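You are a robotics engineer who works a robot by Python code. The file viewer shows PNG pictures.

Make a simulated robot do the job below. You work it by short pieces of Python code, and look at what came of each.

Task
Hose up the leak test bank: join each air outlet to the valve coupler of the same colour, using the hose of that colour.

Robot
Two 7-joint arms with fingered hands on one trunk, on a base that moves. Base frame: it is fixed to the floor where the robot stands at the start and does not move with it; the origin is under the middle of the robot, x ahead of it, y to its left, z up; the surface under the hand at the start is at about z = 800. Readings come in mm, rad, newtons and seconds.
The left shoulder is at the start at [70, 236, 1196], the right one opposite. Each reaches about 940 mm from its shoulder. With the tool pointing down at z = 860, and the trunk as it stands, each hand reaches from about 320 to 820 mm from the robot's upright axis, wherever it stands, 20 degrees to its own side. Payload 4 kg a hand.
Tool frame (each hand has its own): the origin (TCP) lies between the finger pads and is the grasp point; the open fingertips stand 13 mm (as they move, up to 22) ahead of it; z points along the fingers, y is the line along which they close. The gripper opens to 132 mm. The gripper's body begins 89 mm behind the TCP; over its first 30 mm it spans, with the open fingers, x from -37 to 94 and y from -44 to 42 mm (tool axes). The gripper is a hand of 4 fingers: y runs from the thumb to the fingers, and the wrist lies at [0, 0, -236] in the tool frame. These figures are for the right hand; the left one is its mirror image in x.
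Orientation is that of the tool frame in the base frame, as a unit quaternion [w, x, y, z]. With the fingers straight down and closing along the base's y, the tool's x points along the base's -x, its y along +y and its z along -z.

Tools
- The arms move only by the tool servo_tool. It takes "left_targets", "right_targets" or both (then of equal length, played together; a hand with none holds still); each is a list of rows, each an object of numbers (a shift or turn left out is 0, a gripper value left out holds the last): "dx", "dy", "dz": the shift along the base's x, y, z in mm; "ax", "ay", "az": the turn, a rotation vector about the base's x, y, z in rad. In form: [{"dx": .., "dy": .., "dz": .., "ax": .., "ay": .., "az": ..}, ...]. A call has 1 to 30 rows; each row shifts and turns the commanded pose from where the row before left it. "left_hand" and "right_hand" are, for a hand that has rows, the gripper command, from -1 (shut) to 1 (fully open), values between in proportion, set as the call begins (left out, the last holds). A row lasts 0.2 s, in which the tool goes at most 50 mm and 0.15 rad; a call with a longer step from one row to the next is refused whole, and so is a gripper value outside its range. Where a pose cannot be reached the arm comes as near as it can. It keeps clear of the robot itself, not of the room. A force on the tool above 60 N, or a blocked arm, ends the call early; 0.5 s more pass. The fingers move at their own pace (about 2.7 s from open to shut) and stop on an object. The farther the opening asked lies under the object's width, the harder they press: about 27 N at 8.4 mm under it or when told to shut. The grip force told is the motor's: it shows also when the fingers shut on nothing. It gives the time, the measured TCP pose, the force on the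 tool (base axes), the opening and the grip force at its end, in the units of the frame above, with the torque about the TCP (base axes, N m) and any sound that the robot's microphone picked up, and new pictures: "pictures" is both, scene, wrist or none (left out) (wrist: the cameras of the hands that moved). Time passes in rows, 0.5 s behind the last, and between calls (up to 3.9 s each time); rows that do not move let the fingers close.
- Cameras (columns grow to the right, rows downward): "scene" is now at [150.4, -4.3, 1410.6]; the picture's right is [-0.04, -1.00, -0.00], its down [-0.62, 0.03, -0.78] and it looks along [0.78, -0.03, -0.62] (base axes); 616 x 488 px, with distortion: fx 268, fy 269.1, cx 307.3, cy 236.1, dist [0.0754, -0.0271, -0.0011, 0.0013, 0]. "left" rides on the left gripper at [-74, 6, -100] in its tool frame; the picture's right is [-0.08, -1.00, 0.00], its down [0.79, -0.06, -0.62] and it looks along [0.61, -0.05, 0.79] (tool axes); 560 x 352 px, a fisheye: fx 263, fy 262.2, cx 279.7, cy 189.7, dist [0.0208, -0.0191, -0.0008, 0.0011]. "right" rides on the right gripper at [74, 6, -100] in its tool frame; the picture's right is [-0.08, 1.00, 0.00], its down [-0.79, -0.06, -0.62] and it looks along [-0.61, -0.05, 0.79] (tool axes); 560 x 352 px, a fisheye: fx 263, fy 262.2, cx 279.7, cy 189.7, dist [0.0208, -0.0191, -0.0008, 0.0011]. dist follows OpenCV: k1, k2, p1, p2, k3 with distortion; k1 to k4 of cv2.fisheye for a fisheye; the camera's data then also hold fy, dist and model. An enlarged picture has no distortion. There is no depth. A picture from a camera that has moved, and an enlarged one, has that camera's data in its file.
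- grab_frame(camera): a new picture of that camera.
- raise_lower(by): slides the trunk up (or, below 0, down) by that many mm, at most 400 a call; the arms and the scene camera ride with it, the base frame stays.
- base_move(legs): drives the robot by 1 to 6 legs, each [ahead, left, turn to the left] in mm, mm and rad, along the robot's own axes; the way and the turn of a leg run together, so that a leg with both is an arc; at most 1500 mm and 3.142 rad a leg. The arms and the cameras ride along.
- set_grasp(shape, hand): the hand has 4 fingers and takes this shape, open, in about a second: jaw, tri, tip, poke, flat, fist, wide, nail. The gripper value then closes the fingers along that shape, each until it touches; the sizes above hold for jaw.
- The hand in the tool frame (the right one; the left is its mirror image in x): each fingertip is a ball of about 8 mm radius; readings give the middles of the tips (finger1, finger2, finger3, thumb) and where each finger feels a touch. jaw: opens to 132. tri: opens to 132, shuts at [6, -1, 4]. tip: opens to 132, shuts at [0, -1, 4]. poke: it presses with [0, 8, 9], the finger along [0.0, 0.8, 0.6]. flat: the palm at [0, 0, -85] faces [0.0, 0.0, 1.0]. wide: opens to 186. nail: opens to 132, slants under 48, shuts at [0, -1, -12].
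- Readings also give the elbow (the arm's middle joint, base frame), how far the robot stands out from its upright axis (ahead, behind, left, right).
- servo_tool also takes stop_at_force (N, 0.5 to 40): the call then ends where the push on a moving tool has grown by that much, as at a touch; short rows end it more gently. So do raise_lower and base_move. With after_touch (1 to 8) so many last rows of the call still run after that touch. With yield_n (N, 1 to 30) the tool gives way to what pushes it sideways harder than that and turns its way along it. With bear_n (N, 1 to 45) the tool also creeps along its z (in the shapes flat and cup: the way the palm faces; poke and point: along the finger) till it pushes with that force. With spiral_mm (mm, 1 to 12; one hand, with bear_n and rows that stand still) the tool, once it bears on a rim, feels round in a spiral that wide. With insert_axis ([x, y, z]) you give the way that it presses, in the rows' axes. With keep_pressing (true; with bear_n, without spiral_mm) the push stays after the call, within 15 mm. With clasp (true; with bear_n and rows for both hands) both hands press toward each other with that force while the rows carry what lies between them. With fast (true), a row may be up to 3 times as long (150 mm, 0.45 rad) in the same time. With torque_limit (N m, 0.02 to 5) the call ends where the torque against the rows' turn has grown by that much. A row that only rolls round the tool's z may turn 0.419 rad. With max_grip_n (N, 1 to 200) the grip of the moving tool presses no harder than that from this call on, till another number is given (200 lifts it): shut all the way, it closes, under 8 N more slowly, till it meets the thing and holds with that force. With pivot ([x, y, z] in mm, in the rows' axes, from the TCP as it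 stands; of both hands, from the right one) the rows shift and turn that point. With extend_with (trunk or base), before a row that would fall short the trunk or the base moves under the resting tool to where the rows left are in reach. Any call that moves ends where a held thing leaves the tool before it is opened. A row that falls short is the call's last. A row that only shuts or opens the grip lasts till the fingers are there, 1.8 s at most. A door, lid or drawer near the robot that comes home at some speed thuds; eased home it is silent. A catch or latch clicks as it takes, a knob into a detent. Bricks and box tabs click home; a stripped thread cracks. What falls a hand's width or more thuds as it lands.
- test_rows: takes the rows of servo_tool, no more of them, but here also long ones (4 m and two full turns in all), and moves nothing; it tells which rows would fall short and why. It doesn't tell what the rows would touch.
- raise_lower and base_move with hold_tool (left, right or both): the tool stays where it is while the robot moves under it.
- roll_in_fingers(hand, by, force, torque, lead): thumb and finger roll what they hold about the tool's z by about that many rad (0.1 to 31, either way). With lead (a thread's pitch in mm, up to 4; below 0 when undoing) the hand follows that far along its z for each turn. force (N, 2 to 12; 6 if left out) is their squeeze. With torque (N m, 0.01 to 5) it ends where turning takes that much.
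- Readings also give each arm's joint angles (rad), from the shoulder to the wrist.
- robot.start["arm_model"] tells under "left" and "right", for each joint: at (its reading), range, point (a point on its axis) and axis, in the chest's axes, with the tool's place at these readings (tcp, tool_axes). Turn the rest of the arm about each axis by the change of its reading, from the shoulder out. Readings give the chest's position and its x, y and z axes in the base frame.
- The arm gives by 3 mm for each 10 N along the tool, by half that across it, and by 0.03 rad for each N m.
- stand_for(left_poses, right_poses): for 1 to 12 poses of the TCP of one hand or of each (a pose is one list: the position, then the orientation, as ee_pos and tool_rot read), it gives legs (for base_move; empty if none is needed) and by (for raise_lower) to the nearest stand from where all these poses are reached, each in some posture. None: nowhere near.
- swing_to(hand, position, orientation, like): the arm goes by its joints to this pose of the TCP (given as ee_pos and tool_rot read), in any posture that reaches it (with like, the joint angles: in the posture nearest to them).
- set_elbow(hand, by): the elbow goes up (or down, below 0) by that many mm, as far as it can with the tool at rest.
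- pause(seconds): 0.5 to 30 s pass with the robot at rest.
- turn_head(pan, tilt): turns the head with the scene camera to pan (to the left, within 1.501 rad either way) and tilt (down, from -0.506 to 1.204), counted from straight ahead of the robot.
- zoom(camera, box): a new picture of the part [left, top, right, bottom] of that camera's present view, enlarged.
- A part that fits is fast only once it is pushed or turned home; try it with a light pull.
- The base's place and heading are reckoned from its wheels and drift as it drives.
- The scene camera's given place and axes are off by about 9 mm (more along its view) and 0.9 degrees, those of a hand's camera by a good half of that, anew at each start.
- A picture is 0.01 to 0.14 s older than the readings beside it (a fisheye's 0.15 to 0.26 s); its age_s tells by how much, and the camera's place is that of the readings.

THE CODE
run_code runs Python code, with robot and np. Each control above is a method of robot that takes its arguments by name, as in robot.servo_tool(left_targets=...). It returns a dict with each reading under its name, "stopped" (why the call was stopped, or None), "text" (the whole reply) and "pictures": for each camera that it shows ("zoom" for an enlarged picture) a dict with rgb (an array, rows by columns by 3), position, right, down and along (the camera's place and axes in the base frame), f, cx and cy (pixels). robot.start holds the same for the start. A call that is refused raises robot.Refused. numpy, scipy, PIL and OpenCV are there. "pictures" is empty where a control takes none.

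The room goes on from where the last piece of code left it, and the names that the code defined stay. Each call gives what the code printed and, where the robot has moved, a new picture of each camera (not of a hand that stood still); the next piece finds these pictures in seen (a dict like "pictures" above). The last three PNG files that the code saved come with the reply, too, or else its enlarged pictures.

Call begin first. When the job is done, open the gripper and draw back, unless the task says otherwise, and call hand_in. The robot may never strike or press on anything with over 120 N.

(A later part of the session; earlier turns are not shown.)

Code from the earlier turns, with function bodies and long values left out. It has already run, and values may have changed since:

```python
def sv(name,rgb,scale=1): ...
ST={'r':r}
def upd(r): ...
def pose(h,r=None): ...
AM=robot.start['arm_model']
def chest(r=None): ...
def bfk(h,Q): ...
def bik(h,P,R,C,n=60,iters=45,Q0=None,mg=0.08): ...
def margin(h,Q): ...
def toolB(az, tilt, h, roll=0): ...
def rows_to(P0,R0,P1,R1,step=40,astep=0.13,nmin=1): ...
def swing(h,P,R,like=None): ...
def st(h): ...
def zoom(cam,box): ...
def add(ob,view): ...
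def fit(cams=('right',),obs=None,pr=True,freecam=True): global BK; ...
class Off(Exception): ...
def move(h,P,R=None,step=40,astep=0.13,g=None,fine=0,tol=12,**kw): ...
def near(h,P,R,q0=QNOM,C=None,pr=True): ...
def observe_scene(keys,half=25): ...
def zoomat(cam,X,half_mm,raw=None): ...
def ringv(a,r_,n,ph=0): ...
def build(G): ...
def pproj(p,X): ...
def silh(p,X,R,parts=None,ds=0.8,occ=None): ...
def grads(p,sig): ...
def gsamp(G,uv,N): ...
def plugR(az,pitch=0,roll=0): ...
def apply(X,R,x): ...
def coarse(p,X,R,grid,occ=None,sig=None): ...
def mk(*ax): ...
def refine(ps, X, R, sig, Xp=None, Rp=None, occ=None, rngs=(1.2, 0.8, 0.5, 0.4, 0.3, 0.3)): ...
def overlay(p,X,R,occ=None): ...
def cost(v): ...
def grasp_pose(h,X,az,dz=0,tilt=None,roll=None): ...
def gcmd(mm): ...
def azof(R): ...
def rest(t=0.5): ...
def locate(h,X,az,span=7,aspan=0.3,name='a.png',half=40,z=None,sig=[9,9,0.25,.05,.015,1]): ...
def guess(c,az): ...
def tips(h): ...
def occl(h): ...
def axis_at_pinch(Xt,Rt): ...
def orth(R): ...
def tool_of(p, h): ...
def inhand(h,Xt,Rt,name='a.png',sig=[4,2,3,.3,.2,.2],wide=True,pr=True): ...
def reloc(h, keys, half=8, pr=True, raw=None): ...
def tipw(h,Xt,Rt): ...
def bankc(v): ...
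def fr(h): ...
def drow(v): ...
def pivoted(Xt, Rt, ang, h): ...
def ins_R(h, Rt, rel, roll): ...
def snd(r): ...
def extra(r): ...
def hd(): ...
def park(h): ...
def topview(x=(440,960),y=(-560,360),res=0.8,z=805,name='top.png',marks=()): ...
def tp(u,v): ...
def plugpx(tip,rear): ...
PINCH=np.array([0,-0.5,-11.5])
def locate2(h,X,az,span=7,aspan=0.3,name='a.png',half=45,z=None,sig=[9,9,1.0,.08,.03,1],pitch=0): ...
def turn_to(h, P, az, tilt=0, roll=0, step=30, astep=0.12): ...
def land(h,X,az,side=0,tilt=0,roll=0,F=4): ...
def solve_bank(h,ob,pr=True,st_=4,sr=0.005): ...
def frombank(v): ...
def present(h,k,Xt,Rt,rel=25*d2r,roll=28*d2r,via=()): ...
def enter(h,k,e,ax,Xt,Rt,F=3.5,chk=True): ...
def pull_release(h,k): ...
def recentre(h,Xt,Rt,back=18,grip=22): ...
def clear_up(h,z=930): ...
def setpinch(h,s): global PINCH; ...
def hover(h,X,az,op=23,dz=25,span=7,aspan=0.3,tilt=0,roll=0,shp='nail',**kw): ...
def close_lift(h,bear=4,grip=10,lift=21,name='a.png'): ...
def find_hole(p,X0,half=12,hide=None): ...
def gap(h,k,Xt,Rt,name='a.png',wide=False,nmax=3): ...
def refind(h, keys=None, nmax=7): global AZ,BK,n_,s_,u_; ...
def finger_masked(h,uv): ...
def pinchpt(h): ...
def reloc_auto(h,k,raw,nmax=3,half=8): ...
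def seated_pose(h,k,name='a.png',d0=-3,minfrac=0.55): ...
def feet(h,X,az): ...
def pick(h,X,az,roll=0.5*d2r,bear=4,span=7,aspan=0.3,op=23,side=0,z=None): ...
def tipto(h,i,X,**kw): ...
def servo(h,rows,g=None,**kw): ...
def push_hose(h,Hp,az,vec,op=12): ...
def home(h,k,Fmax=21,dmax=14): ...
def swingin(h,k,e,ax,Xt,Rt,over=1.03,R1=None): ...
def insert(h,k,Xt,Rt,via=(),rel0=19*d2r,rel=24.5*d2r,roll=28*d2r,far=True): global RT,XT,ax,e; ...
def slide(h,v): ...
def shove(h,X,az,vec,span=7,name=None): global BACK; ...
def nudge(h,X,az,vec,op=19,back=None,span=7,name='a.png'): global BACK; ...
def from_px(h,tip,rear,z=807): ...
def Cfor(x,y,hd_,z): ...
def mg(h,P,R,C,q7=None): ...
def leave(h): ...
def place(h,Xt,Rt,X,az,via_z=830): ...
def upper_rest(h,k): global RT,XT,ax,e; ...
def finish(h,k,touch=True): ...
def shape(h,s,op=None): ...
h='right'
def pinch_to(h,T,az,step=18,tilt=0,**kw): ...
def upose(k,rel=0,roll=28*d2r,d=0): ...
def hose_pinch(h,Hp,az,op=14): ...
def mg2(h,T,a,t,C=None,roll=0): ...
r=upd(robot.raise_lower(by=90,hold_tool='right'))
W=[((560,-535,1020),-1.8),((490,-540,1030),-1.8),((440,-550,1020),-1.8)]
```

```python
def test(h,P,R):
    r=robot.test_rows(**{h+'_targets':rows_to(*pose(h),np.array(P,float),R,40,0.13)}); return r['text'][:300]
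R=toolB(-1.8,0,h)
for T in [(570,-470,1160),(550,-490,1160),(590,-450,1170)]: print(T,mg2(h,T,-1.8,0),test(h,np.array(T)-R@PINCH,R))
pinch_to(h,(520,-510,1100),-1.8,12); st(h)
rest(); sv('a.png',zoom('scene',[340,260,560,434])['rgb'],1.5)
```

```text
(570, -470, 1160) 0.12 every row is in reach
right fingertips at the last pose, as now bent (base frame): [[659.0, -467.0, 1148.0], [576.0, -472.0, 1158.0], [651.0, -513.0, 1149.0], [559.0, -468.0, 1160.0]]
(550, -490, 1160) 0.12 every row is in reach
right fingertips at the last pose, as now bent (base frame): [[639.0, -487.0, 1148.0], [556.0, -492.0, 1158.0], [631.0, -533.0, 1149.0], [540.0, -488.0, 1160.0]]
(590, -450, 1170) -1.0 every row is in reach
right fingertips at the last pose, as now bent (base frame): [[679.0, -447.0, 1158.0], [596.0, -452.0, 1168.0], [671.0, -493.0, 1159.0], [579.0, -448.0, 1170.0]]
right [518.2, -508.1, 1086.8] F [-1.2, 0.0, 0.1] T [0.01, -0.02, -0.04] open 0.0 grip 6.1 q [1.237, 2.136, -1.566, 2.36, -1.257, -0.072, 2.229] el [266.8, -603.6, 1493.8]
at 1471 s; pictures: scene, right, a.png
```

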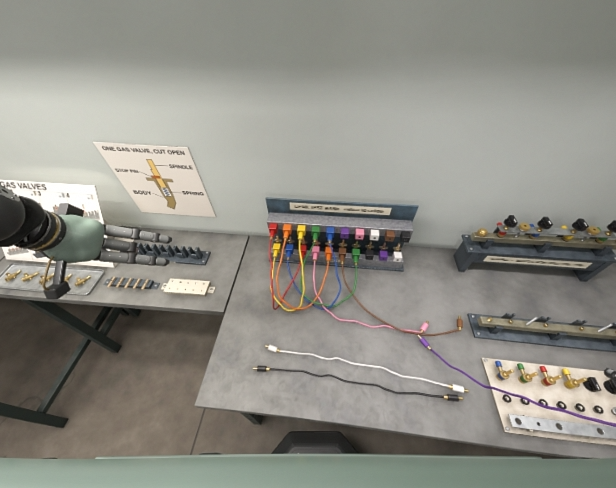

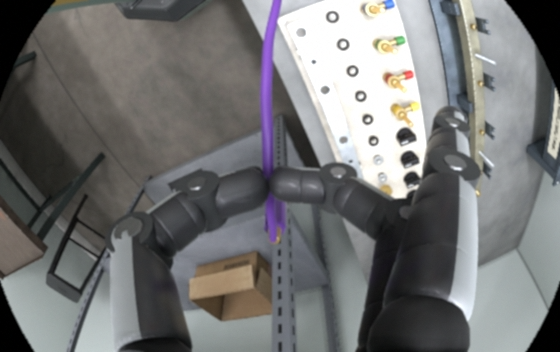

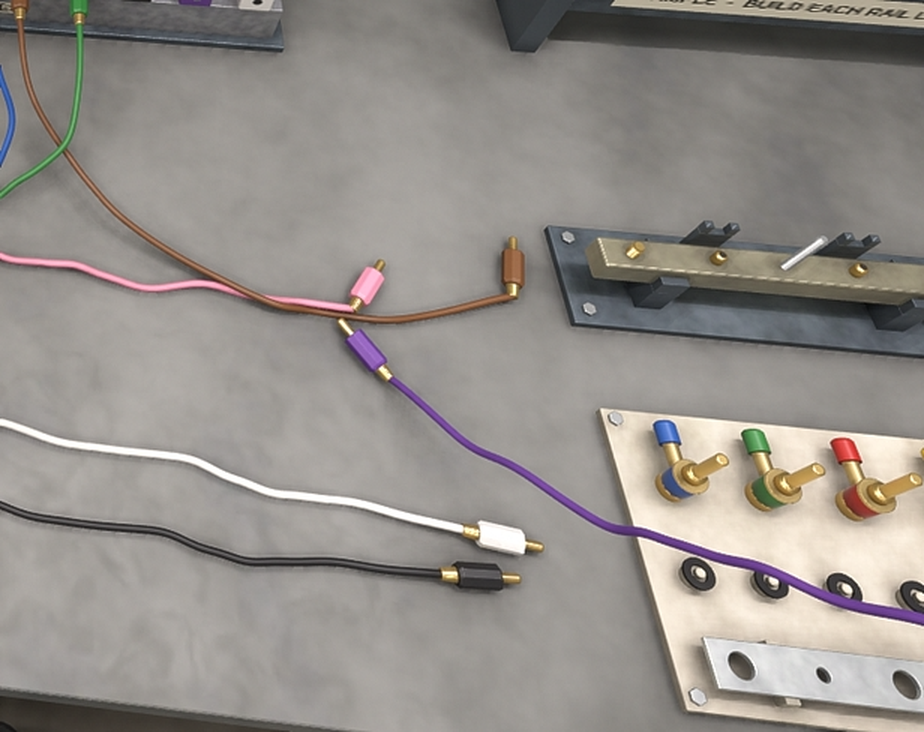

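```python
W=[((570,-470,1135),-1.75),((650,-440,1140),-1.6),((740,-410,1130),-1.3),((800,-340,1120),-0.6),((800,-250,1120),0.2),((750,-130,1110),1.0),((690,-10,1050),1.5)]
print([mg2(h,T,a,0) for T,a in W])
for T,a in W[:3]:
    R=toolB(a,0,h); print(test(h,np.array(T)-R@PINCH,R)[:150])
```

```text
[0.14, -1.0, 0.11, 0.24, 0.31, 0.36, 0.41]
every row is in reach
right fingertips at the last pose, as now bent (base frame): [[660.0, -465.0, 1125.0], [577.0, -473.0, 1134.0], [654.0, -510.0, 
every row is in reach
right fingertips at the last pose, as now bent (base frame): [[738.0, -421.0, 1130.0], [658.0, -442.0, 1139.0], [739.0, -467.0, 
every row is in reach
right fingertips at the last pose, as now bent (base frame): [[819.0, -366.0, 1120.0], [748.0, -410.0, 1130.0], [833.0, -410.0,
at 1471 s; pictures: scene
```

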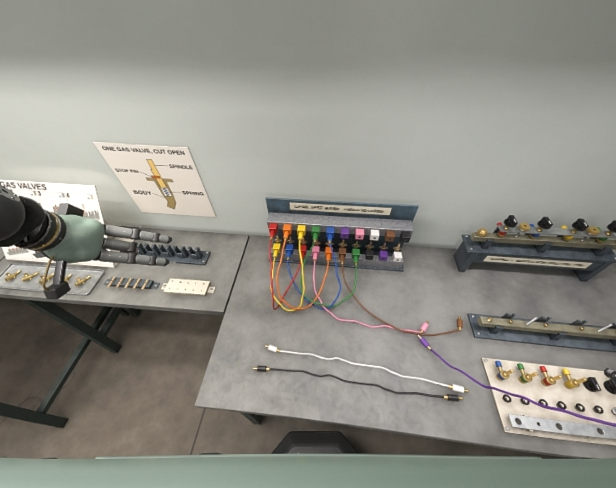

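```python
for T,a in W[:5]:
    pinch_to(h,T,a,16); print(T,fr(h))
rest(); st(h); sv('a.png',zoom('scene',[300,220,560,426])['rgb'],1.5)
```

```text
(570, -470, 1135) [0.3 0.6 0. ]
(650, -440, 1140) [-0.  -0.4 -0.2]
(740, -410, 1130) [0.  0.3 1. ]
(800, -340, 1120) [0.  0.3 0. ]
(800, -250, 1120) [ 0.3 -0.5 -0.3]
right [799.7, -250.3, 1107.6] F [-0.4, 0.7, 0.0] T [0.01, 0.01, 0.01] open 0.0 grip 5.4 q [-0.922, 2.45, 0.508, 1.874, -0.853, 0.29, 1.047] el [624.7, -420.9, 1586.1]
at 1482 s; pictures: scene, right, a.png
```

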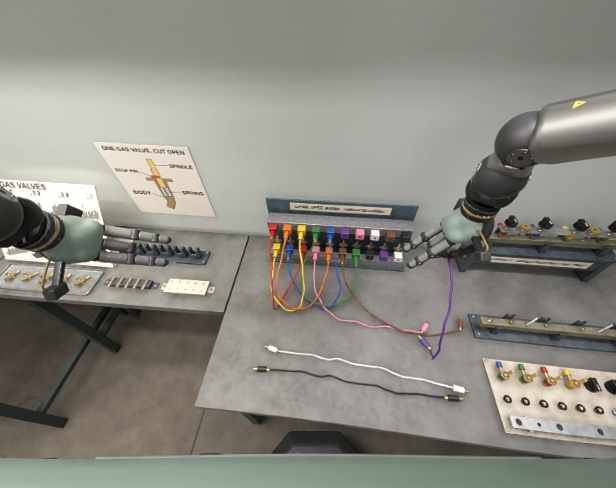

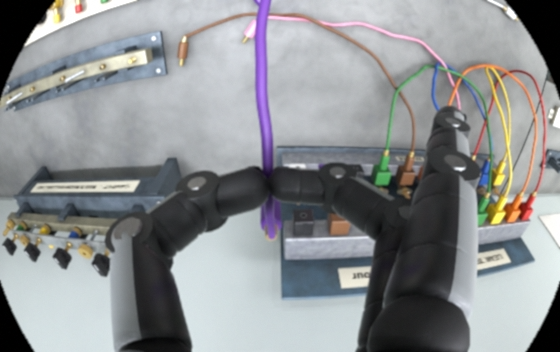

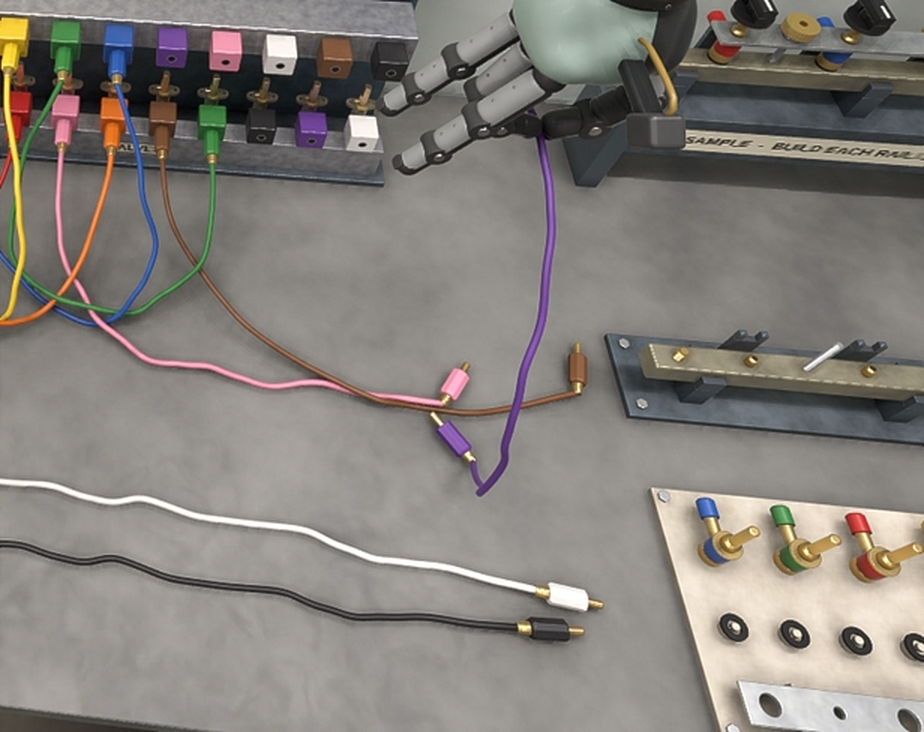

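```python
print(np.round(AM[h]['range'],2).tolist())
def testpath(h,W):
    P,R=pose(h); rows=[]
    for T,a in W:
        R1=toolB(a,0,h); P1=np.array(T,float)-R1@PINCH; rows+=rows_to(P,R,P1,R1,80,0.3); P,R=P1,R1
    print(len(rows),robot.test_rows(**{h+'_targets':rows})['text'][:600])
W=[((750,-130,1100),1.0),((690,-20,1030),1.5),((660,70,950),1.6),((655,130,890),1.6),((655,120,835),1.6)]
testpath(h,W)
```

```text
[[-1.15, 2.97], [-0.4, 2.57], [-2.57, 2.57], [0.03, 2.51], [-1.47, 1.47], [-2.01, 2.01], [-3.0, 3.0]]
10 right hand would fall short: row 3, 4, 5, 6, 7, 8, 9, 10 (row 3: joint 1, 2 at its end (1 is at the shoulder); short by 6.0 mm and 0.035 rad; another posture of the arm reaches the last pose; with extend_with the robot looks for a place from which the rows are in reach)
right fingertips at the last pose, as now bent (base frame): [[569.0, 96.0, 825.0], [648.0, 121.0, 834.0], [565.0, 142.0, 825.0], [665.0, 122.0, 835.0]]
at 1483 s; pictures: scene
```

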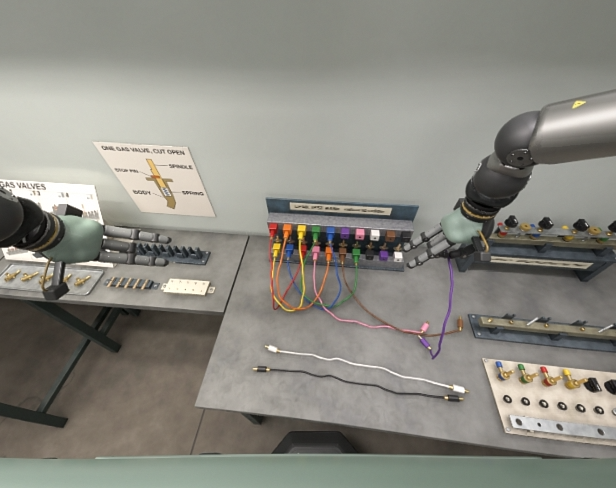

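```python
print(np.round(AM[h]['axis'],2),np.round(AM[h]['point'],0),np.round(AM[h]['at'],2))
P,R=pose(h); Q,el=bik(h,P,R,chest(),n=200)
o=np.argsort(Q[:,0]); 
for i in o[::max(1,len(o)//25)]: print(Q[i].round(2),el[i].round(0))
```

```text
[[ 0.   -1.    0.  ]
 [-0.9   0.    0.43]
 [ 0.36 -0.55  0.75]
 [-0.63  0.45  0.63]
 [ 0.58 -0.28  0.77]
 [ 0.43  0.9   0.  ]
 [ 0.01 -0.   -1.  ]] [[  66. -162.    0.]
 [  66. -235.    1.]
 [ 104. -293.   79.]
 [ 213. -405.  267.]
 [ 378. -176.  268.]
 [ 432. -202.  217.]
 [ 433. -202.  162.]] [-0.45  2.56  1.    1.92 -1.44  0.87  1.12]
[-1.07  2.33  0.77  1.83 -1.07  0.21  0.96] [ 629. -446. 1543.]
[-1.07  2.33  0.77  1.83 -1.07  0.21  0.96] [ 629. -446. 1543.]
[-1.    2.38  0.65  1.85 -0.98  0.25  1.  ] [ 628. -435. 1562.]
[-0.95  2.44  0.54  1.86 -0.88  0.28  1.04] [ 628. -420. 1581.]
[-0.92  2.47  0.5   1.86 -0.83  0.3   1.05] [ 628. -414. 1588.]
[-0.91  2.49  0.47  1.87 -0.81  0.31  1.06] [ 628. -409. 1593.]
[-0.91  2.49  0.47  1.87 -0.81  0.31  1.06] [ 628. -409. 1593.]
[-0.91  2.49  0.47  1.87 -0.81  0.31  1.06] [ 628. -409. 1593.]
[ 1.74  0.94 -1.87  1.79 -1.39  0.06  0.86] [ 628. -472. 1470.]
[ 1.75  0.93 -1.89  1.79 -1.38  0.06  0.86] [ 628. -471. 1473.]
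[ 1.76  0.93 -1.91  1.79 -1.37  0.07  0.87] [ 628. -471. 1475.]
[ 1.81  0.92 -1.97  1.79 -1.33  0.09  0.88] [ 628. -469. 1484.]
[ 1.86  0.91 -2.04  1.8  -1.29  0.11  0.89] [ 629. -467. 1494.]
[ 2.02  0.84 -2.29  1.83 -1.14  0.19  0.94] [ 629. -453. 1530.]
[ 2.11  0.78 -2.45  1.84 -1.01  0.24  0.98] [ 629. -439. 1555.]
[ 2.14 -0.32  2.48  1.87  0.75  0.32  1.73] [ 617. -112. 1601.]
[ 2.14 -0.32  2.48  1.87  0.75  0.32  1.73] [ 617. -112. 1601.]
[ 2.14 -0.32  2.48  1.87  0.75  0.32  1.73] [ 617. -112. 1601.]
[ 2.14 -0.32  2.49  1.87  0.75  0.32  1.73] [ 617. -112. 1601.]
[ 2.14 -0.32  2.49  1.87  0.75  0.32  1.73] [ 617. -112. 1601.]
[ 2.14 -0.32  2.49  1.87  0.75  0.32  1.73] [ 617. -112. 1601.]
[ 2.14 -0.32  2.49  1.87  0.75  0.32  1.73] [ 617. -112. 1601.]
[ 2.14 -0.32  2.49  1.87  0.75  0.32  1.73] [ 617. -112. 1601.]
[ 2.14 -0.32  2.49  1.87  0.75  0.32  1.73] [ 617. -112. 1601.]
[ 2.14 -0.32  2.49  1.87  0.75  0.32  1.73] [ 617. -112. 1601.]
[ 2.14 -0.32  2.49  1.87  0.75  0.32  1.73] [ 617. -112. 1601.]
at 1483 s; pictures: none, as the robot has not moved
```

```python
C=chest()
def branch_dev(T,a):
    R=toolB(a,0,h); P=np.array(T,float)-R@PINCH; Q,el=bik(h,P,R,C,n=300,mg=0.02)
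    A=Q[(Q[:,0]<0.3)&(Q[:,2]>-0.6)&(Q[:,1]>1.4)]; B=Q[(Q[:,0]>1.3)&(Q[:,2]<-1.2)&(Q[:,1]<1.7)]
    if not len(A) or not len(B): print(T,len(A),len(B),Q[:4].round(2)); return
    qa=A[margin(h,A).argmax()]; qb=B[margin(h,B).argmax()]
    path=qa+(qb-qa)*np.linspace(0,1,15)[:,None]; p=bfk(h,path)[0]@C[1].T+C[0]; d=p-P; i=np.linalg.norm(d,axis=1).argmax()
    print(T,qa.round(2),qb.round(2),'dev',d[i].round(0))
for T,a in [((800,-250,1120),0.2),((740,-410,1130),-1.0),((690,-430,1130),-1.0),((650,-440,1130),-1.0),((640,-360,1130),-1.0),((660,-300,1130),-0.5),((690,-430,1080),-1.0),((640,-400,1060),-1.0)]: branch_dev(T,a)
```

```text
(800, -250, 1120) [-0.99  2.4   0.62  1.84 -0.95  0.27  1.  ] [ 2.    0.85 -2.25  1.81 -1.16  0.19  0.93] dev [ -35. -254.   40.]
(740, -410, 1130) [-0.53  2.08  0.13  1.98 -0.99  0.23  1.87] [ 2.26  1.33 -2.42  1.94 -1.36  0.09  1.77] dev [-47. -86.  -6.]
(690, -430, 1130) 84 0 [[ 2.49  0.29  2.52  2.16  0.18  0.29  2.18]
 [ 2.52  0.33  2.55  2.16  0.11  0.29  2.16]
 [-0.44  2.51 -0.4   2.15 -0.35  0.28  2.02]
 [ 1.71 -0.2   1.74  2.08  1.38  0.05  2.49]]
(650, -440, 1130) 44 0 [[ 1.73 -0.17  1.74  2.2   1.36  0.04  2.33]
 [ 0.24  1.83 -0.47  2.21 -1.24  0.07  1.78]
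 [ 2.   -0.09  1.99  2.23  1.02  0.12  2.28]
 [ 2.53  0.31  2.44  2.26  0.18  0.23  2.09]]
(640, -360, 1130) [-0.4   1.8   0.24  2.36 -1.3   0.03  2.08] [ 2.45  1.45 -2.54  2.35 -1.44  0.    2.07] dev [-14.  23. -18.]
(660, -300, 1130) [-0.93  1.94  0.78  2.33 -1.28  0.03  1.77] [ 2.08  1.24 -2.2   2.33 -1.36  0.02  1.76] dev [-15. -73.   2.]
(690, -430, 1080) [-0.43  1.89 -0.02  2.07 -1.02  0.05  1.8 ] [ 2.15  1.51 -2.37  2.03 -1.36 -0.07  1.72] dev [-30. -46.  -4.]
(640, -400, 1060) [-0.36  1.75 -0.06  2.23 -1.12 -0.12  1.88] [ 2.13  1.57 -2.42  2.21 -1.33 -0.17  1.84] dev [-13. -24.  -1.]
at 1483 s; pictures: none, as the robot has not moved
```

```python
pinch_to(h,(680,-295,1125),0.2,16); st(h)
P,R=pose(h); Q,el=bik(h,P,R,chest(),n=300,mg=0.02); B=Q[(Q[:,0]>1.3)&(Q[:,2]<-1.2)&(Q[:,1]<1.7)]; qb=B[margin(h,B).argmax()]; print(qb.round(2))
try:
    r=swing(h,P,R,like=qb); st(h)
except Exception as ex: print('refused',ex)
rest(); sv('a.png',zoom('scene',[300,220,560,426])['rgb'],1.5)
```

```text
right [681.2, -293.3, 1114.7] F [-0.4, 0.0, -0.4] T [-0.01, 0.0, -0.02] open 0.0 grip 6.3 q [-0.681, 2.208, 0.358, 2.281, -0.944, 0.113, 1.089] el [563.9, -496.4, 1591.2]
[ 2.07  1.18 -2.22  2.25 -1.32  0.04  1.03]
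refused it found no way there; nothing moved
at 1486 s; pictures: scene, right, a.png
```

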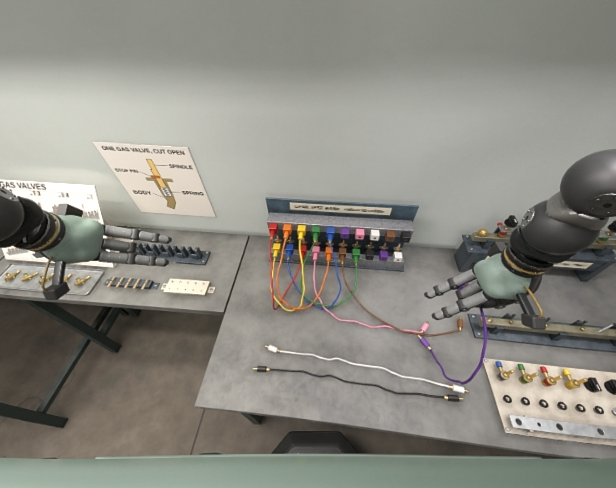

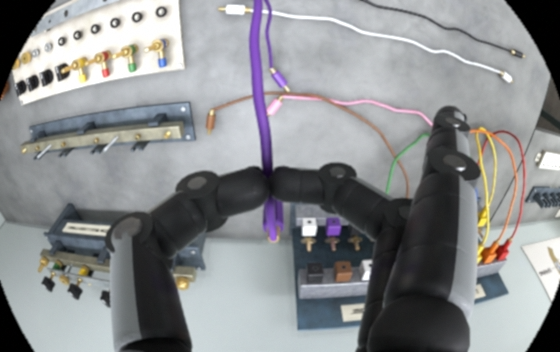

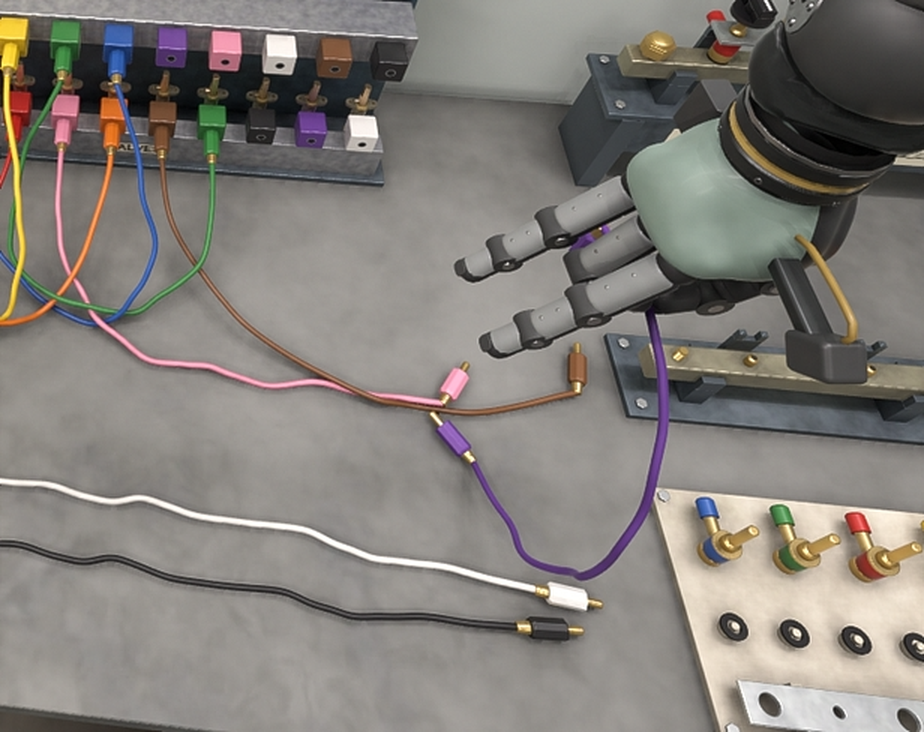

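```python
pinch_to(h,(655,-360,1095),-0.9,14); st(h)
r=upd(robot.set_elbow(hand=h,by=-120)); st(h)
P,R=pose(h); Q,el=bik(h,P,R,chest(),n=400,mg=0.02); B=Q[(Q[:,0]>0.8)&(Q[:,2]<-0.8)&(Q[:,1]<1.7)]
qa=np.array(ST['r'][h+'_joint angles']); print(len(B))
for qb in B[np.argsort(B[:,0])][::max(1,len(B)//6)]:
    path=qa+(qb-qa)*np.linspace(0,1,15)[:,None]; p=bfk(h,path)[0]@chest()[1].T+chest()[0]; d=p-P; i=np.linalg.norm(d,axis=1).argmax(); print(qb.round(2),d[i].round(0),d[:,2].min().round(0))
```

```text
right [653.1, -360.6, 1083.4] F [-0.8, 0.0, 0.2] T [0.02, 0.04, 0.01] open 0.0 grip 5.9 q [-0.541, 1.916, 0.185, 2.293, -1.096, -0.021, 1.963] el [505.3, -563.0, 1531.8]
right [653.5, -360.3, 1084.2] F [-0.6, -0.4, 0.2] T [0.0, 0.02, -0.03] open 0.0 grip 5.6 q [-1.009, 1.695, 0.838, 2.285, -1.395, -0.07, 1.925] el [486.7, -586.2, 1448.2]
57
[ 1.79  1.46 -1.94  2.27 -1.45 -0.08  1.92] [-13. -28.  -1.] -10.0
[ 1.79  1.46 -1.94  2.27 -1.45 -0.08  1.92] [-13. -28.  -1.] -10.0
[ 1.79  1.46 -1.94  2.27 -1.45 -0.08  1.92] [-13. -28.  -1.] -10.0
[ 1.79  1.46 -1.94  2.27 -1.45 -0.08  1.92] [-13. -28.  -1.] -10.0
[ 1.79  1.46 -1.94  2.27 -1.45 -0.08  1.92] [-13. -28.  -1.] -10.0
[ 2.17  1.43 -2.35  2.28 -1.38 -0.06  1.93] [-14. -24.  -3.] -15.0
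[ 2.34  1.4  -2.55  2.28 -1.33 -0.05  1.93] [-15.  32. -19.] -20.0
at 1490 s; pictures: scene, right
```

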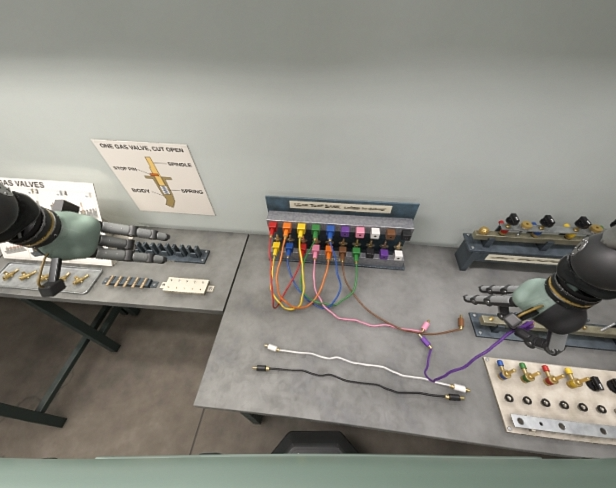

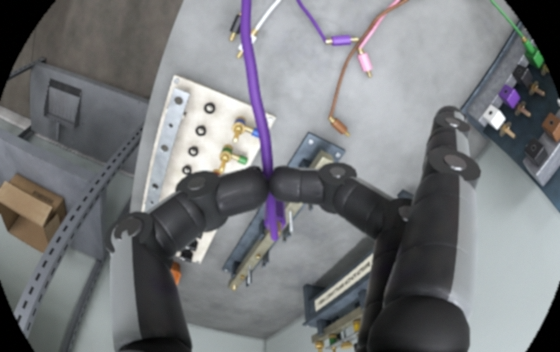

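```python
R=toolB(-0.9,0,h); P=np.array([680,-330,1085.])-R@PINCH
Q,el=bik(h,P,R,chest(),n=400,mg=0.02); B=Q[(Q[:,0]>0.8)&(Q[:,2]<-0.8)&(Q[:,1]<1.7)]; qb=B[margin(h,B).argmax()]; print(qb.round(2))
try:
    r=swing(h,P,R,like=qb); st(h)
except Exception as ex: print('refused',ex)
rest(); sv('a.png',zoom('scene',[300,220,560,426])['rgb'],1.5)
```

```text
[ 2.1   1.26 -2.37  2.2  -1.25 -0.04  2.  ]
refused it found no way there; nothing moved
at 1492 s; pictures: scene, a.png
```

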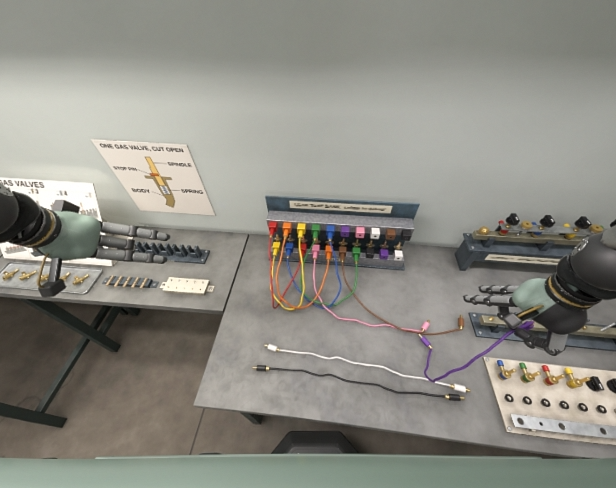

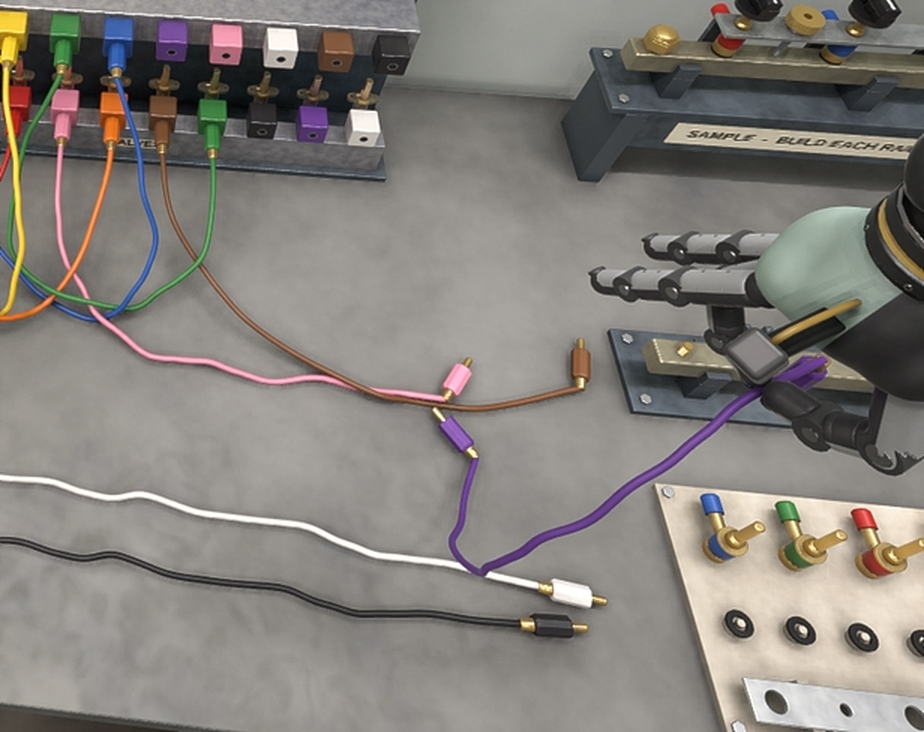

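```python
qa=np.array(ST['r'][h+'_joint angles']); P0=pose(h)[0]; C=chest(); done=False
for T in [(700,-340,1040),(730,-330,1030),(720,-370,1010),(750,-300,1020),(700,-380,990)]:
    R=toolB(-0.9,0,h); P=np.array(T,float)-R@PINCH
    Q,el=bik(h,P,R,C,n=300,mg=0.02); B=Q[(Q[:,0]>0.8)&(Q[:,2]<-0.8)&(Q[:,1]<1.7)]; qb=B[margin(h,B).argmax()]
    t=np.linspace(0,1,15)[:,None]; p=bfk(h,qa+(qb-qa)*t)[0]@C[1].T+C[0]; d=p-(P0+(P-P0)*t); i=np.linalg.norm(d,axis=1).argmax(); print(T,qb.round(2),round(float(margin(h,qb)),2),d[i].round(0))
    if np.linalg.norm(d[i])>110: continue
    try:
        r=swing(h,P,R,like=qb); st(h); done=True; break
    except Exception as ex: print('refused',ex)
rest(); sv('a.png',zoom('scene',[300,220,560,426])['rgb'],1.5)
```

```text
(700, -340, 1040) [ 1.88  1.24 -2.27  2.07 -1.17 -0.1   1.89] 0.3 [-30.  49. -29.]
refused it found no way there; nothing moved
(730, -330, 1030) [ 1.82  1.15 -2.23  1.96 -1.13 -0.07  1.88] 0.33 [-40.  60. -37.]
refused it found no way there; nothing moved
(720, -370, 1010) [ 1.76  1.26 -2.21  1.93 -1.12 -0.1   1.75] 0.35 [-32.  41. -30.]
refused it found no way there; nothing moved
(750, -300, 1020) [ 1.75  1.04 -2.19  1.89 -1.11 -0.05  1.92] 0.36 [-51.  71. -42.]
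refused it found no way there; nothing moved
(700, -380, 990) [ 1.66  1.31 -2.16  1.95 -1.09 -0.16  1.71] 0.37 [-26.  28. -23.]
refused it found no way there; nothing moved
at 1493 s; pictures: scene, a.png
```

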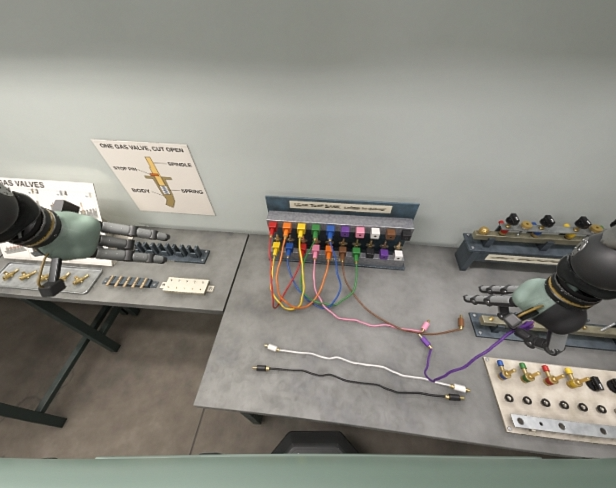

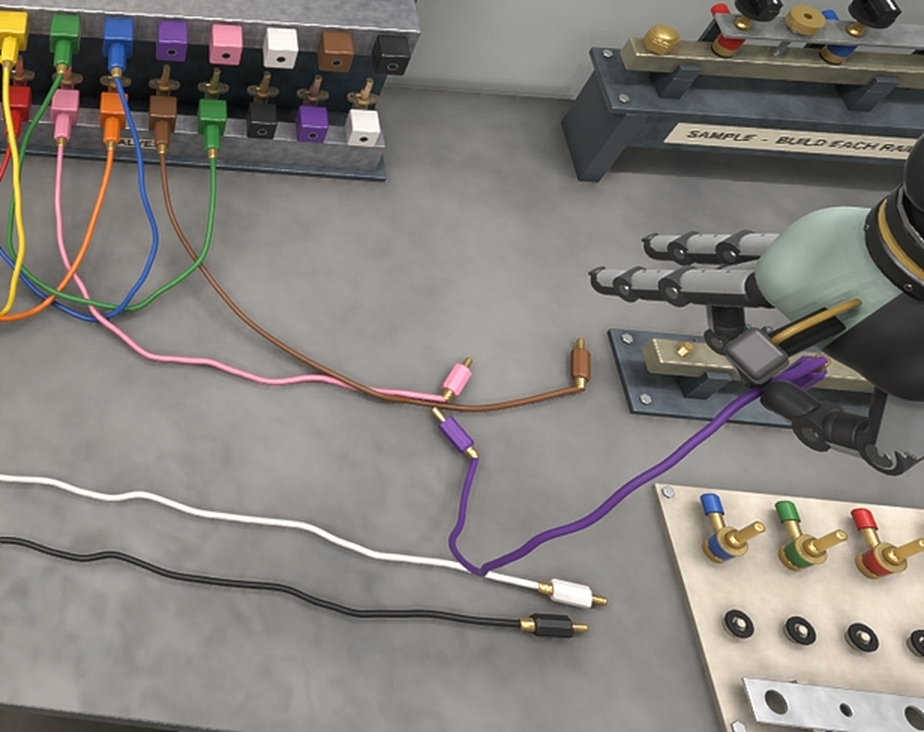

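```python
for T in [(630,-400,1080),(600,-430,1080),(570,-450,1070),(600,-450,1040),(640,-440,1030),(680,-410,1030)]:
    R=toolB(-1.4,0,h); P=np.array(T,float)-R@PINCH
    Q,el=bik(h,P,R,C,n=400,mg=0.05); m=Q[:,1]>1.0; Q=Q[m]; el=el[m]; o=np.argsort(el[:,2]); print(T)
    last=-1e9
    for i in o:
        if el[i,2]-last>25: print('   ',Q[i].round(2),el[i].round(0)); last=el[i,2]
```

```text
(630, -400, 1080)
    [ 1.36  1.61 -1.55  2.28 -1.42 -0.12  2.27] [ 439. -602. 1429.]
    [ 0.23  1.66 -0.48  2.28 -1.32 -0.1   2.29] [ 445. -599. 1456.]
    [-0.04  1.75 -0.29  2.29 -1.21 -0.07  2.3 ] [ 453. -594. 1485.]
    [-0.16  1.86 -0.25  2.3  -1.07 -0.05  2.32] [ 464. -582. 1519.]
    [-0.33  2.11 -0.28  2.31 -0.77  0.    2.37] [ 494. -542. 1585.]
    [-0.39  2.23 -0.31  2.32 -0.62  0.02  2.4 ] [ 510. -517. 1611.]
    [-0.48  2.4  -0.37  2.32 -0.41  0.04  2.44] [ 536. -473. 1639.]
(600, -430, 1080)
    [ 1.52  1.75 -1.72  2.32 -1.42 -0.13  2.17] [ 390. -611. 1430.]
    [ 1.04  1.76 -1.31  2.32 -1.31 -0.11  2.18] [ 397. -610. 1457.]
    [ 0.66  1.79 -1.    2.33 -1.21 -0.09  2.19] [ 404. -606. 1483.]
    [ 0.38  1.85 -0.79  2.33 -1.11 -0.07  2.2 ] [ 414. -599. 1510.]
    [ 0.19  1.92 -0.67  2.34 -1.01 -0.05  2.22] [ 424. -590. 1535.]
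    [ 0.03  2.   -0.59  2.34 -0.89 -0.04  2.24] [ 438. -576. 1562.]
    [-0.14  2.13 -0.54  2.35 -0.7  -0.01  2.27] [ 462. -549. 1598.]
    [-0.28  2.26 -0.54  2.35 -0.52  0.    2.3 ] [ 488. -518. 1627.]
    [-0.43  2.44 -0.57  2.36 -0.27  0.02  2.34] [ 526. -468. 1653.]
(570, -450, 1070)
    [ 1.62  1.88 -1.85  2.34 -1.42 -0.17  2.07] [ 347. -614. 1420.]
    [ 1.35  1.87 -1.65  2.35 -1.32 -0.15  2.08] [ 353. -614. 1445.]
    [ 1.07  1.87 -1.43  2.35 -1.23 -0.13  2.09] [ 361. -612. 1471.]
    [ 0.76  1.89 -1.2   2.36 -1.11 -0.12  2.1 ] [ 373. -606. 1500.]
    [ 0.51  1.93 -1.03  2.36 -1.   -0.1   2.12] [ 386. -599. 1526.]
    [ 0.2   2.02 -0.85  2.37 -0.83 -0.08  2.14] [ 411. -582. 1565.]
    [ 0.02  2.11 -0.77  2.37 -0.68 -0.06  2.16] [ 434. -563. 1592.]
    [-0.15  2.21 -0.72  2.38 -0.52 -0.05  2.19] [ 461. -538. 1618.]
    [-0.39  2.4  -0.71  2.38 -0.23 -0.03  2.24] [ 513. -485. 1647.]
(600, -450, 1040)
    [ 1.98  1.82 -2.23  2.21 -1.42 -0.23  2.03] [ 374. -610. 1391.]
    [ 1.63  1.77 -1.96  2.22 -1.31 -0.21  2.04] [ 383. -612. 1418.]
    [ 1.09  1.76 -1.51  2.23 -1.19 -0.17  2.06] [ 395. -610. 1449.]
    [ 0.61  1.78 -1.11  2.24 -1.08 -0.15  2.08] [ 408. -606. 1477.]
    [ 0.27  1.84 -0.84  2.24 -0.97 -0.12  2.1 ] [ 423. -598. 1504.]
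    [-0.05  1.95 -0.65  2.25 -0.8  -0.09  2.14] [ 448. -581. 1541.]
    [-0.27  2.09 -0.57  2.26 -0.6  -0.06  2.19] [ 480. -554. 1576.]
    [-0.44  2.24 -0.55  2.27 -0.39 -0.04  2.24] [ 516. -518. 1604.]
(640, -440, 1030)
    [-0.68  1.41  0.44  2.1  -1.42 -0.24  2.04] [ 416. -603. 1381.]
    [ 2.1   1.67 -2.41  2.11 -1.32 -0.2   2.06] [ 424. -604. 1406.]
    [ 1.03  1.63 -1.42  2.12 -1.22 -0.17  2.08] [ 433. -603. 1432.]
    [ 0.13  1.69 -0.59  2.13 -1.12 -0.13  2.1 ] [ 445. -599. 1458.]
    [-0.18  1.79 -0.37  2.14 -0.99 -0.1   2.13] [ 461. -590. 1490.]
    [-0.32  1.89 -0.32  2.14 -0.87 -0.07  2.17] [ 477. -578. 1516.]
    [-0.42  2.   -0.32  2.15 -0.72 -0.04  2.21] [ 498. -559. 1545.]
    [-0.54  2.17 -0.35  2.16 -0.51 -0.    2.27] [ 529. -524. 1578.]
    [-0.68  2.39 -0.43  2.17 -0.22  0.02  2.36] [ 572. -468. 1606.]
(680, -410, 1030)
    [ 0.37  1.43 -0.61  2.02 -1.42 -0.22  2.12] [ 468. -588. 1380.]
    [ 1.04  1.48 -1.35  2.03 -1.31 -0.17  2.14] [ 476. -588. 1408.]
    [ 2.    1.45 -2.39  2.04 -1.2  -0.13  2.17] [ 486. -585. 1438.]
    [-0.83  1.77  0.37  2.05 -1.09 -0.09  2.19] [ 497. -579. 1465.]
    [-0.72  1.87  0.17  2.06 -0.97 -0.05  2.23] [ 510. -568. 1493.]
    [-0.67  2.06 -0.02  2.08 -0.74  0.01  2.3 ] [ 536. -538. 1539.]
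    [-0.7   2.23 -0.14  2.09 -0.53  0.05  2.37] [ 562. -501. 1573.]
    [-0.76  2.44 -0.27  2.1  -0.27  0.08  2.46] [ 593. -447. 1600.]
at 1493 s; pictures: none, as the robot has not moved
```

```python
r=upd(robot.set_elbow(hand=h,by=40)); st(h)
pinch_to(h,(595,-435,1070),-1.3,10); st(h)
el=ST['r'][h+'_elbow'][2]; print(chest()[0])
r=upd(robot.set_elbow(hand=h,by=float(chest()[0][2]-8-el))); st(h)
rest(); sv('a.png',zoom('scene',[356,250,616,456])['rgb'],1.5)
```

```text
right [653.6, -360.3, 1084.3] F [0.3, 0.8, -0.3] T [0.03, 0.0, 0.0] open 0.0 grip 6.2 q [-0.641, 1.787, 0.393, 2.292, -1.264, -0.044, 1.941] el [493.3, -578.7, 1483.6]
right [595.5, -436.6, 1055.1] F [0.5, -0.6, 0.1] T [-0.01, -0.03, -0.01] open 0.0 grip 6.0 q [0.136, 1.967, -0.71, 2.34, -0.89, -0.068, 2.093] el [427.4, -583.8, 1547.8]
[ 232.2  -50.7 1430.1]
right [595.6, -435.9, 1055.2] F [-1.1, -0.2, -0.5] T [0.02, -0.08, -0.02] open 0.0 grip 5.8 q [1.557, 1.791, -1.784, 2.316, -1.396, -0.147, 2.03] el [376.9, -612.7, 1422.0]
at 1501 s; pictures: scene, right, a.png
```

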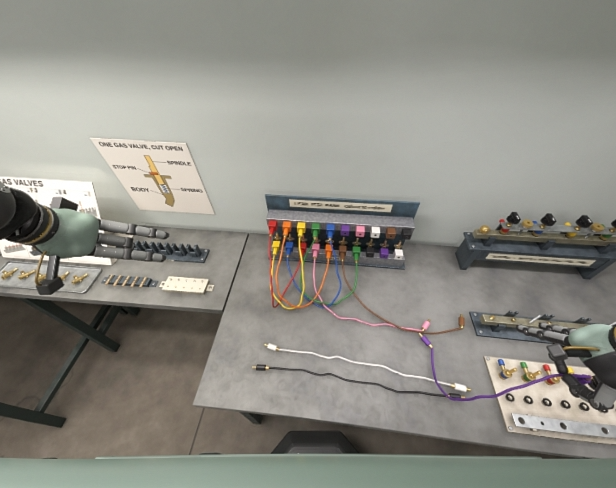

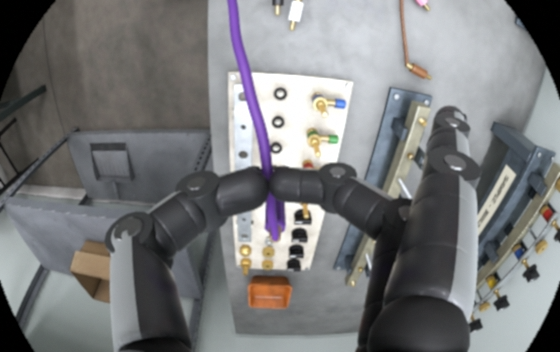

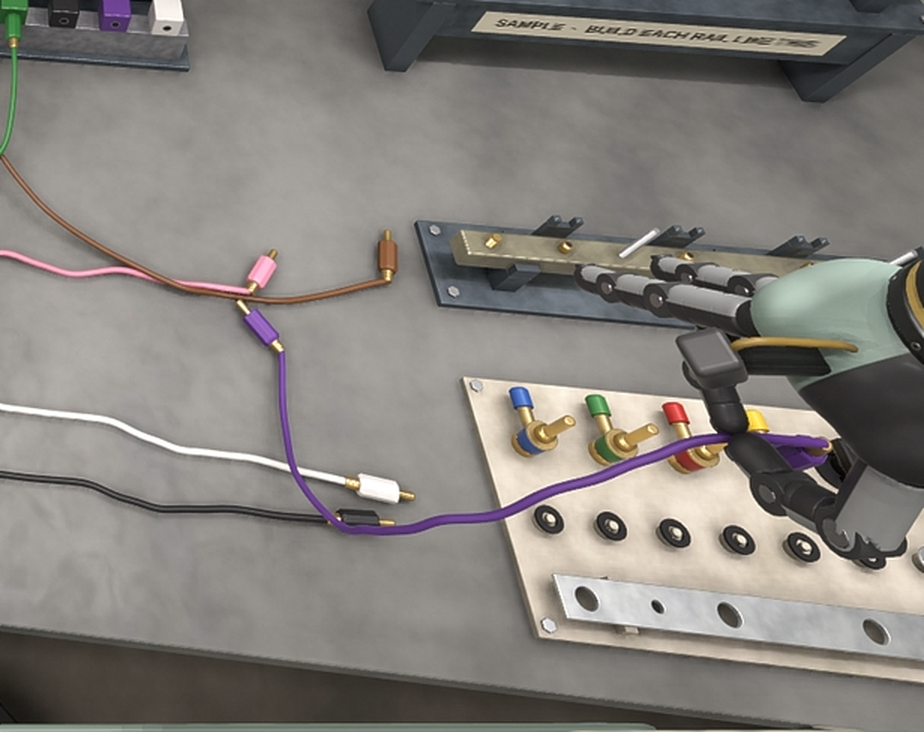

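```python
for T in [(625,-430,1045),(660,-415,1030),(700,-385,1025),(730,-330,1030)]:
    pinch_to(h,T,-1.3,20); q=np.array(ST['r'][h+'_joint angles']); print(T,q.round(2))
    if q[0]<0.7: break
rest(); sv('a.png',zoom('scene',[300,220,560,426])['rgb'],1.5)
```

```text
(625, -430, 1045) [ 1.52  1.66 -1.84  2.21 -1.3  -0.19  2.03]
(660, -415, 1030) [ 1.48  1.54 -1.85  2.1  -1.25 -0.18  2.04]
(700, -385, 1025) [ 1.47  1.4  -1.82  2.   -1.25 -0.15  2.1 ]
(730, -330, 1030) [ 1.53  1.21 -1.86  1.96 -1.27 -0.14  2.26]
at 1508 s; pictures: scene, right, a.png
```

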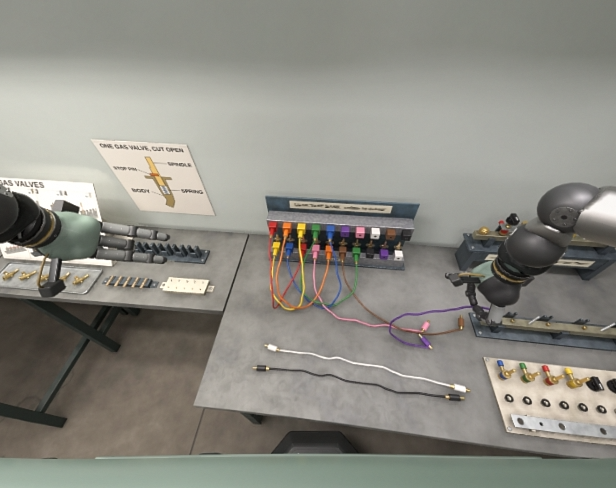

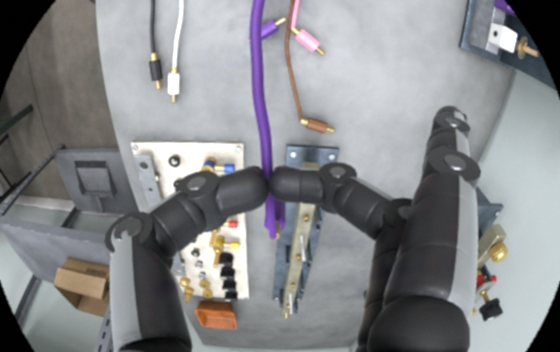

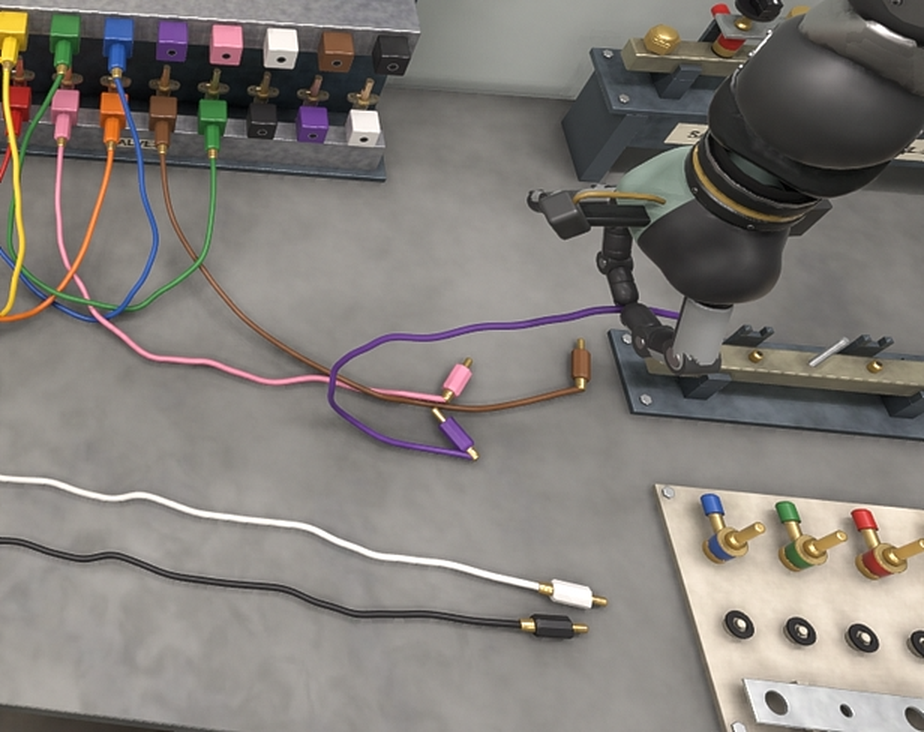

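```python
W=[((760,-240,1045),-0.4),((735,-130,1045),0.6),((680,-20,1010),1.4),((645,80,960),1.6),((635,175,915),1.6)]
print([mg2(h,T,a,0) for T,a in W]); testpath(h,W)
for T,a in W:
    pinch_to(h,T,a,16); print(T,fr(h),np.round(ST['r'][h+'_joint angles'],2))
rest(); im=topview()
```

```text
[0.36, 0.4, 0.42, 0.4, 0.17]
15 every row is in reach
right fingertips at the last pose, as now bent (base frame): [[549.0, 151.0, 905.0], [628.0, 176.0, 915.0], [546.0, 196.0, 906.0], [645.0, 177.0, 916.0]]
(760, -240, 1045) [ 0.2 -0.3 -0.7] [ 1.58  0.95 -1.88  1.88 -1.29 -0.08  1.52]
(735, -130, 1045) [ 0.4 -1.  -0.3] [ 1.58  0.68 -1.9   1.88 -1.25 -0.09  0.81]
(680, -20, 1010) [-0.3 -0.3 -0.4] [ 1.56  0.34 -1.98  1.84 -1.18 -0.12  0.29]
(645, 80, 960) [ 0.3 -0.9  0.5] [ 1.44  0.04 -2.    1.57 -1.13 -0.13  0.15]
(635, 175, 915) [-0.3  0.   0.5] [ 1.34 -0.27 -2.06  1.12 -1.09 -0.03  0.05]
at 1520 s; pictures: scene, right, top.png
```

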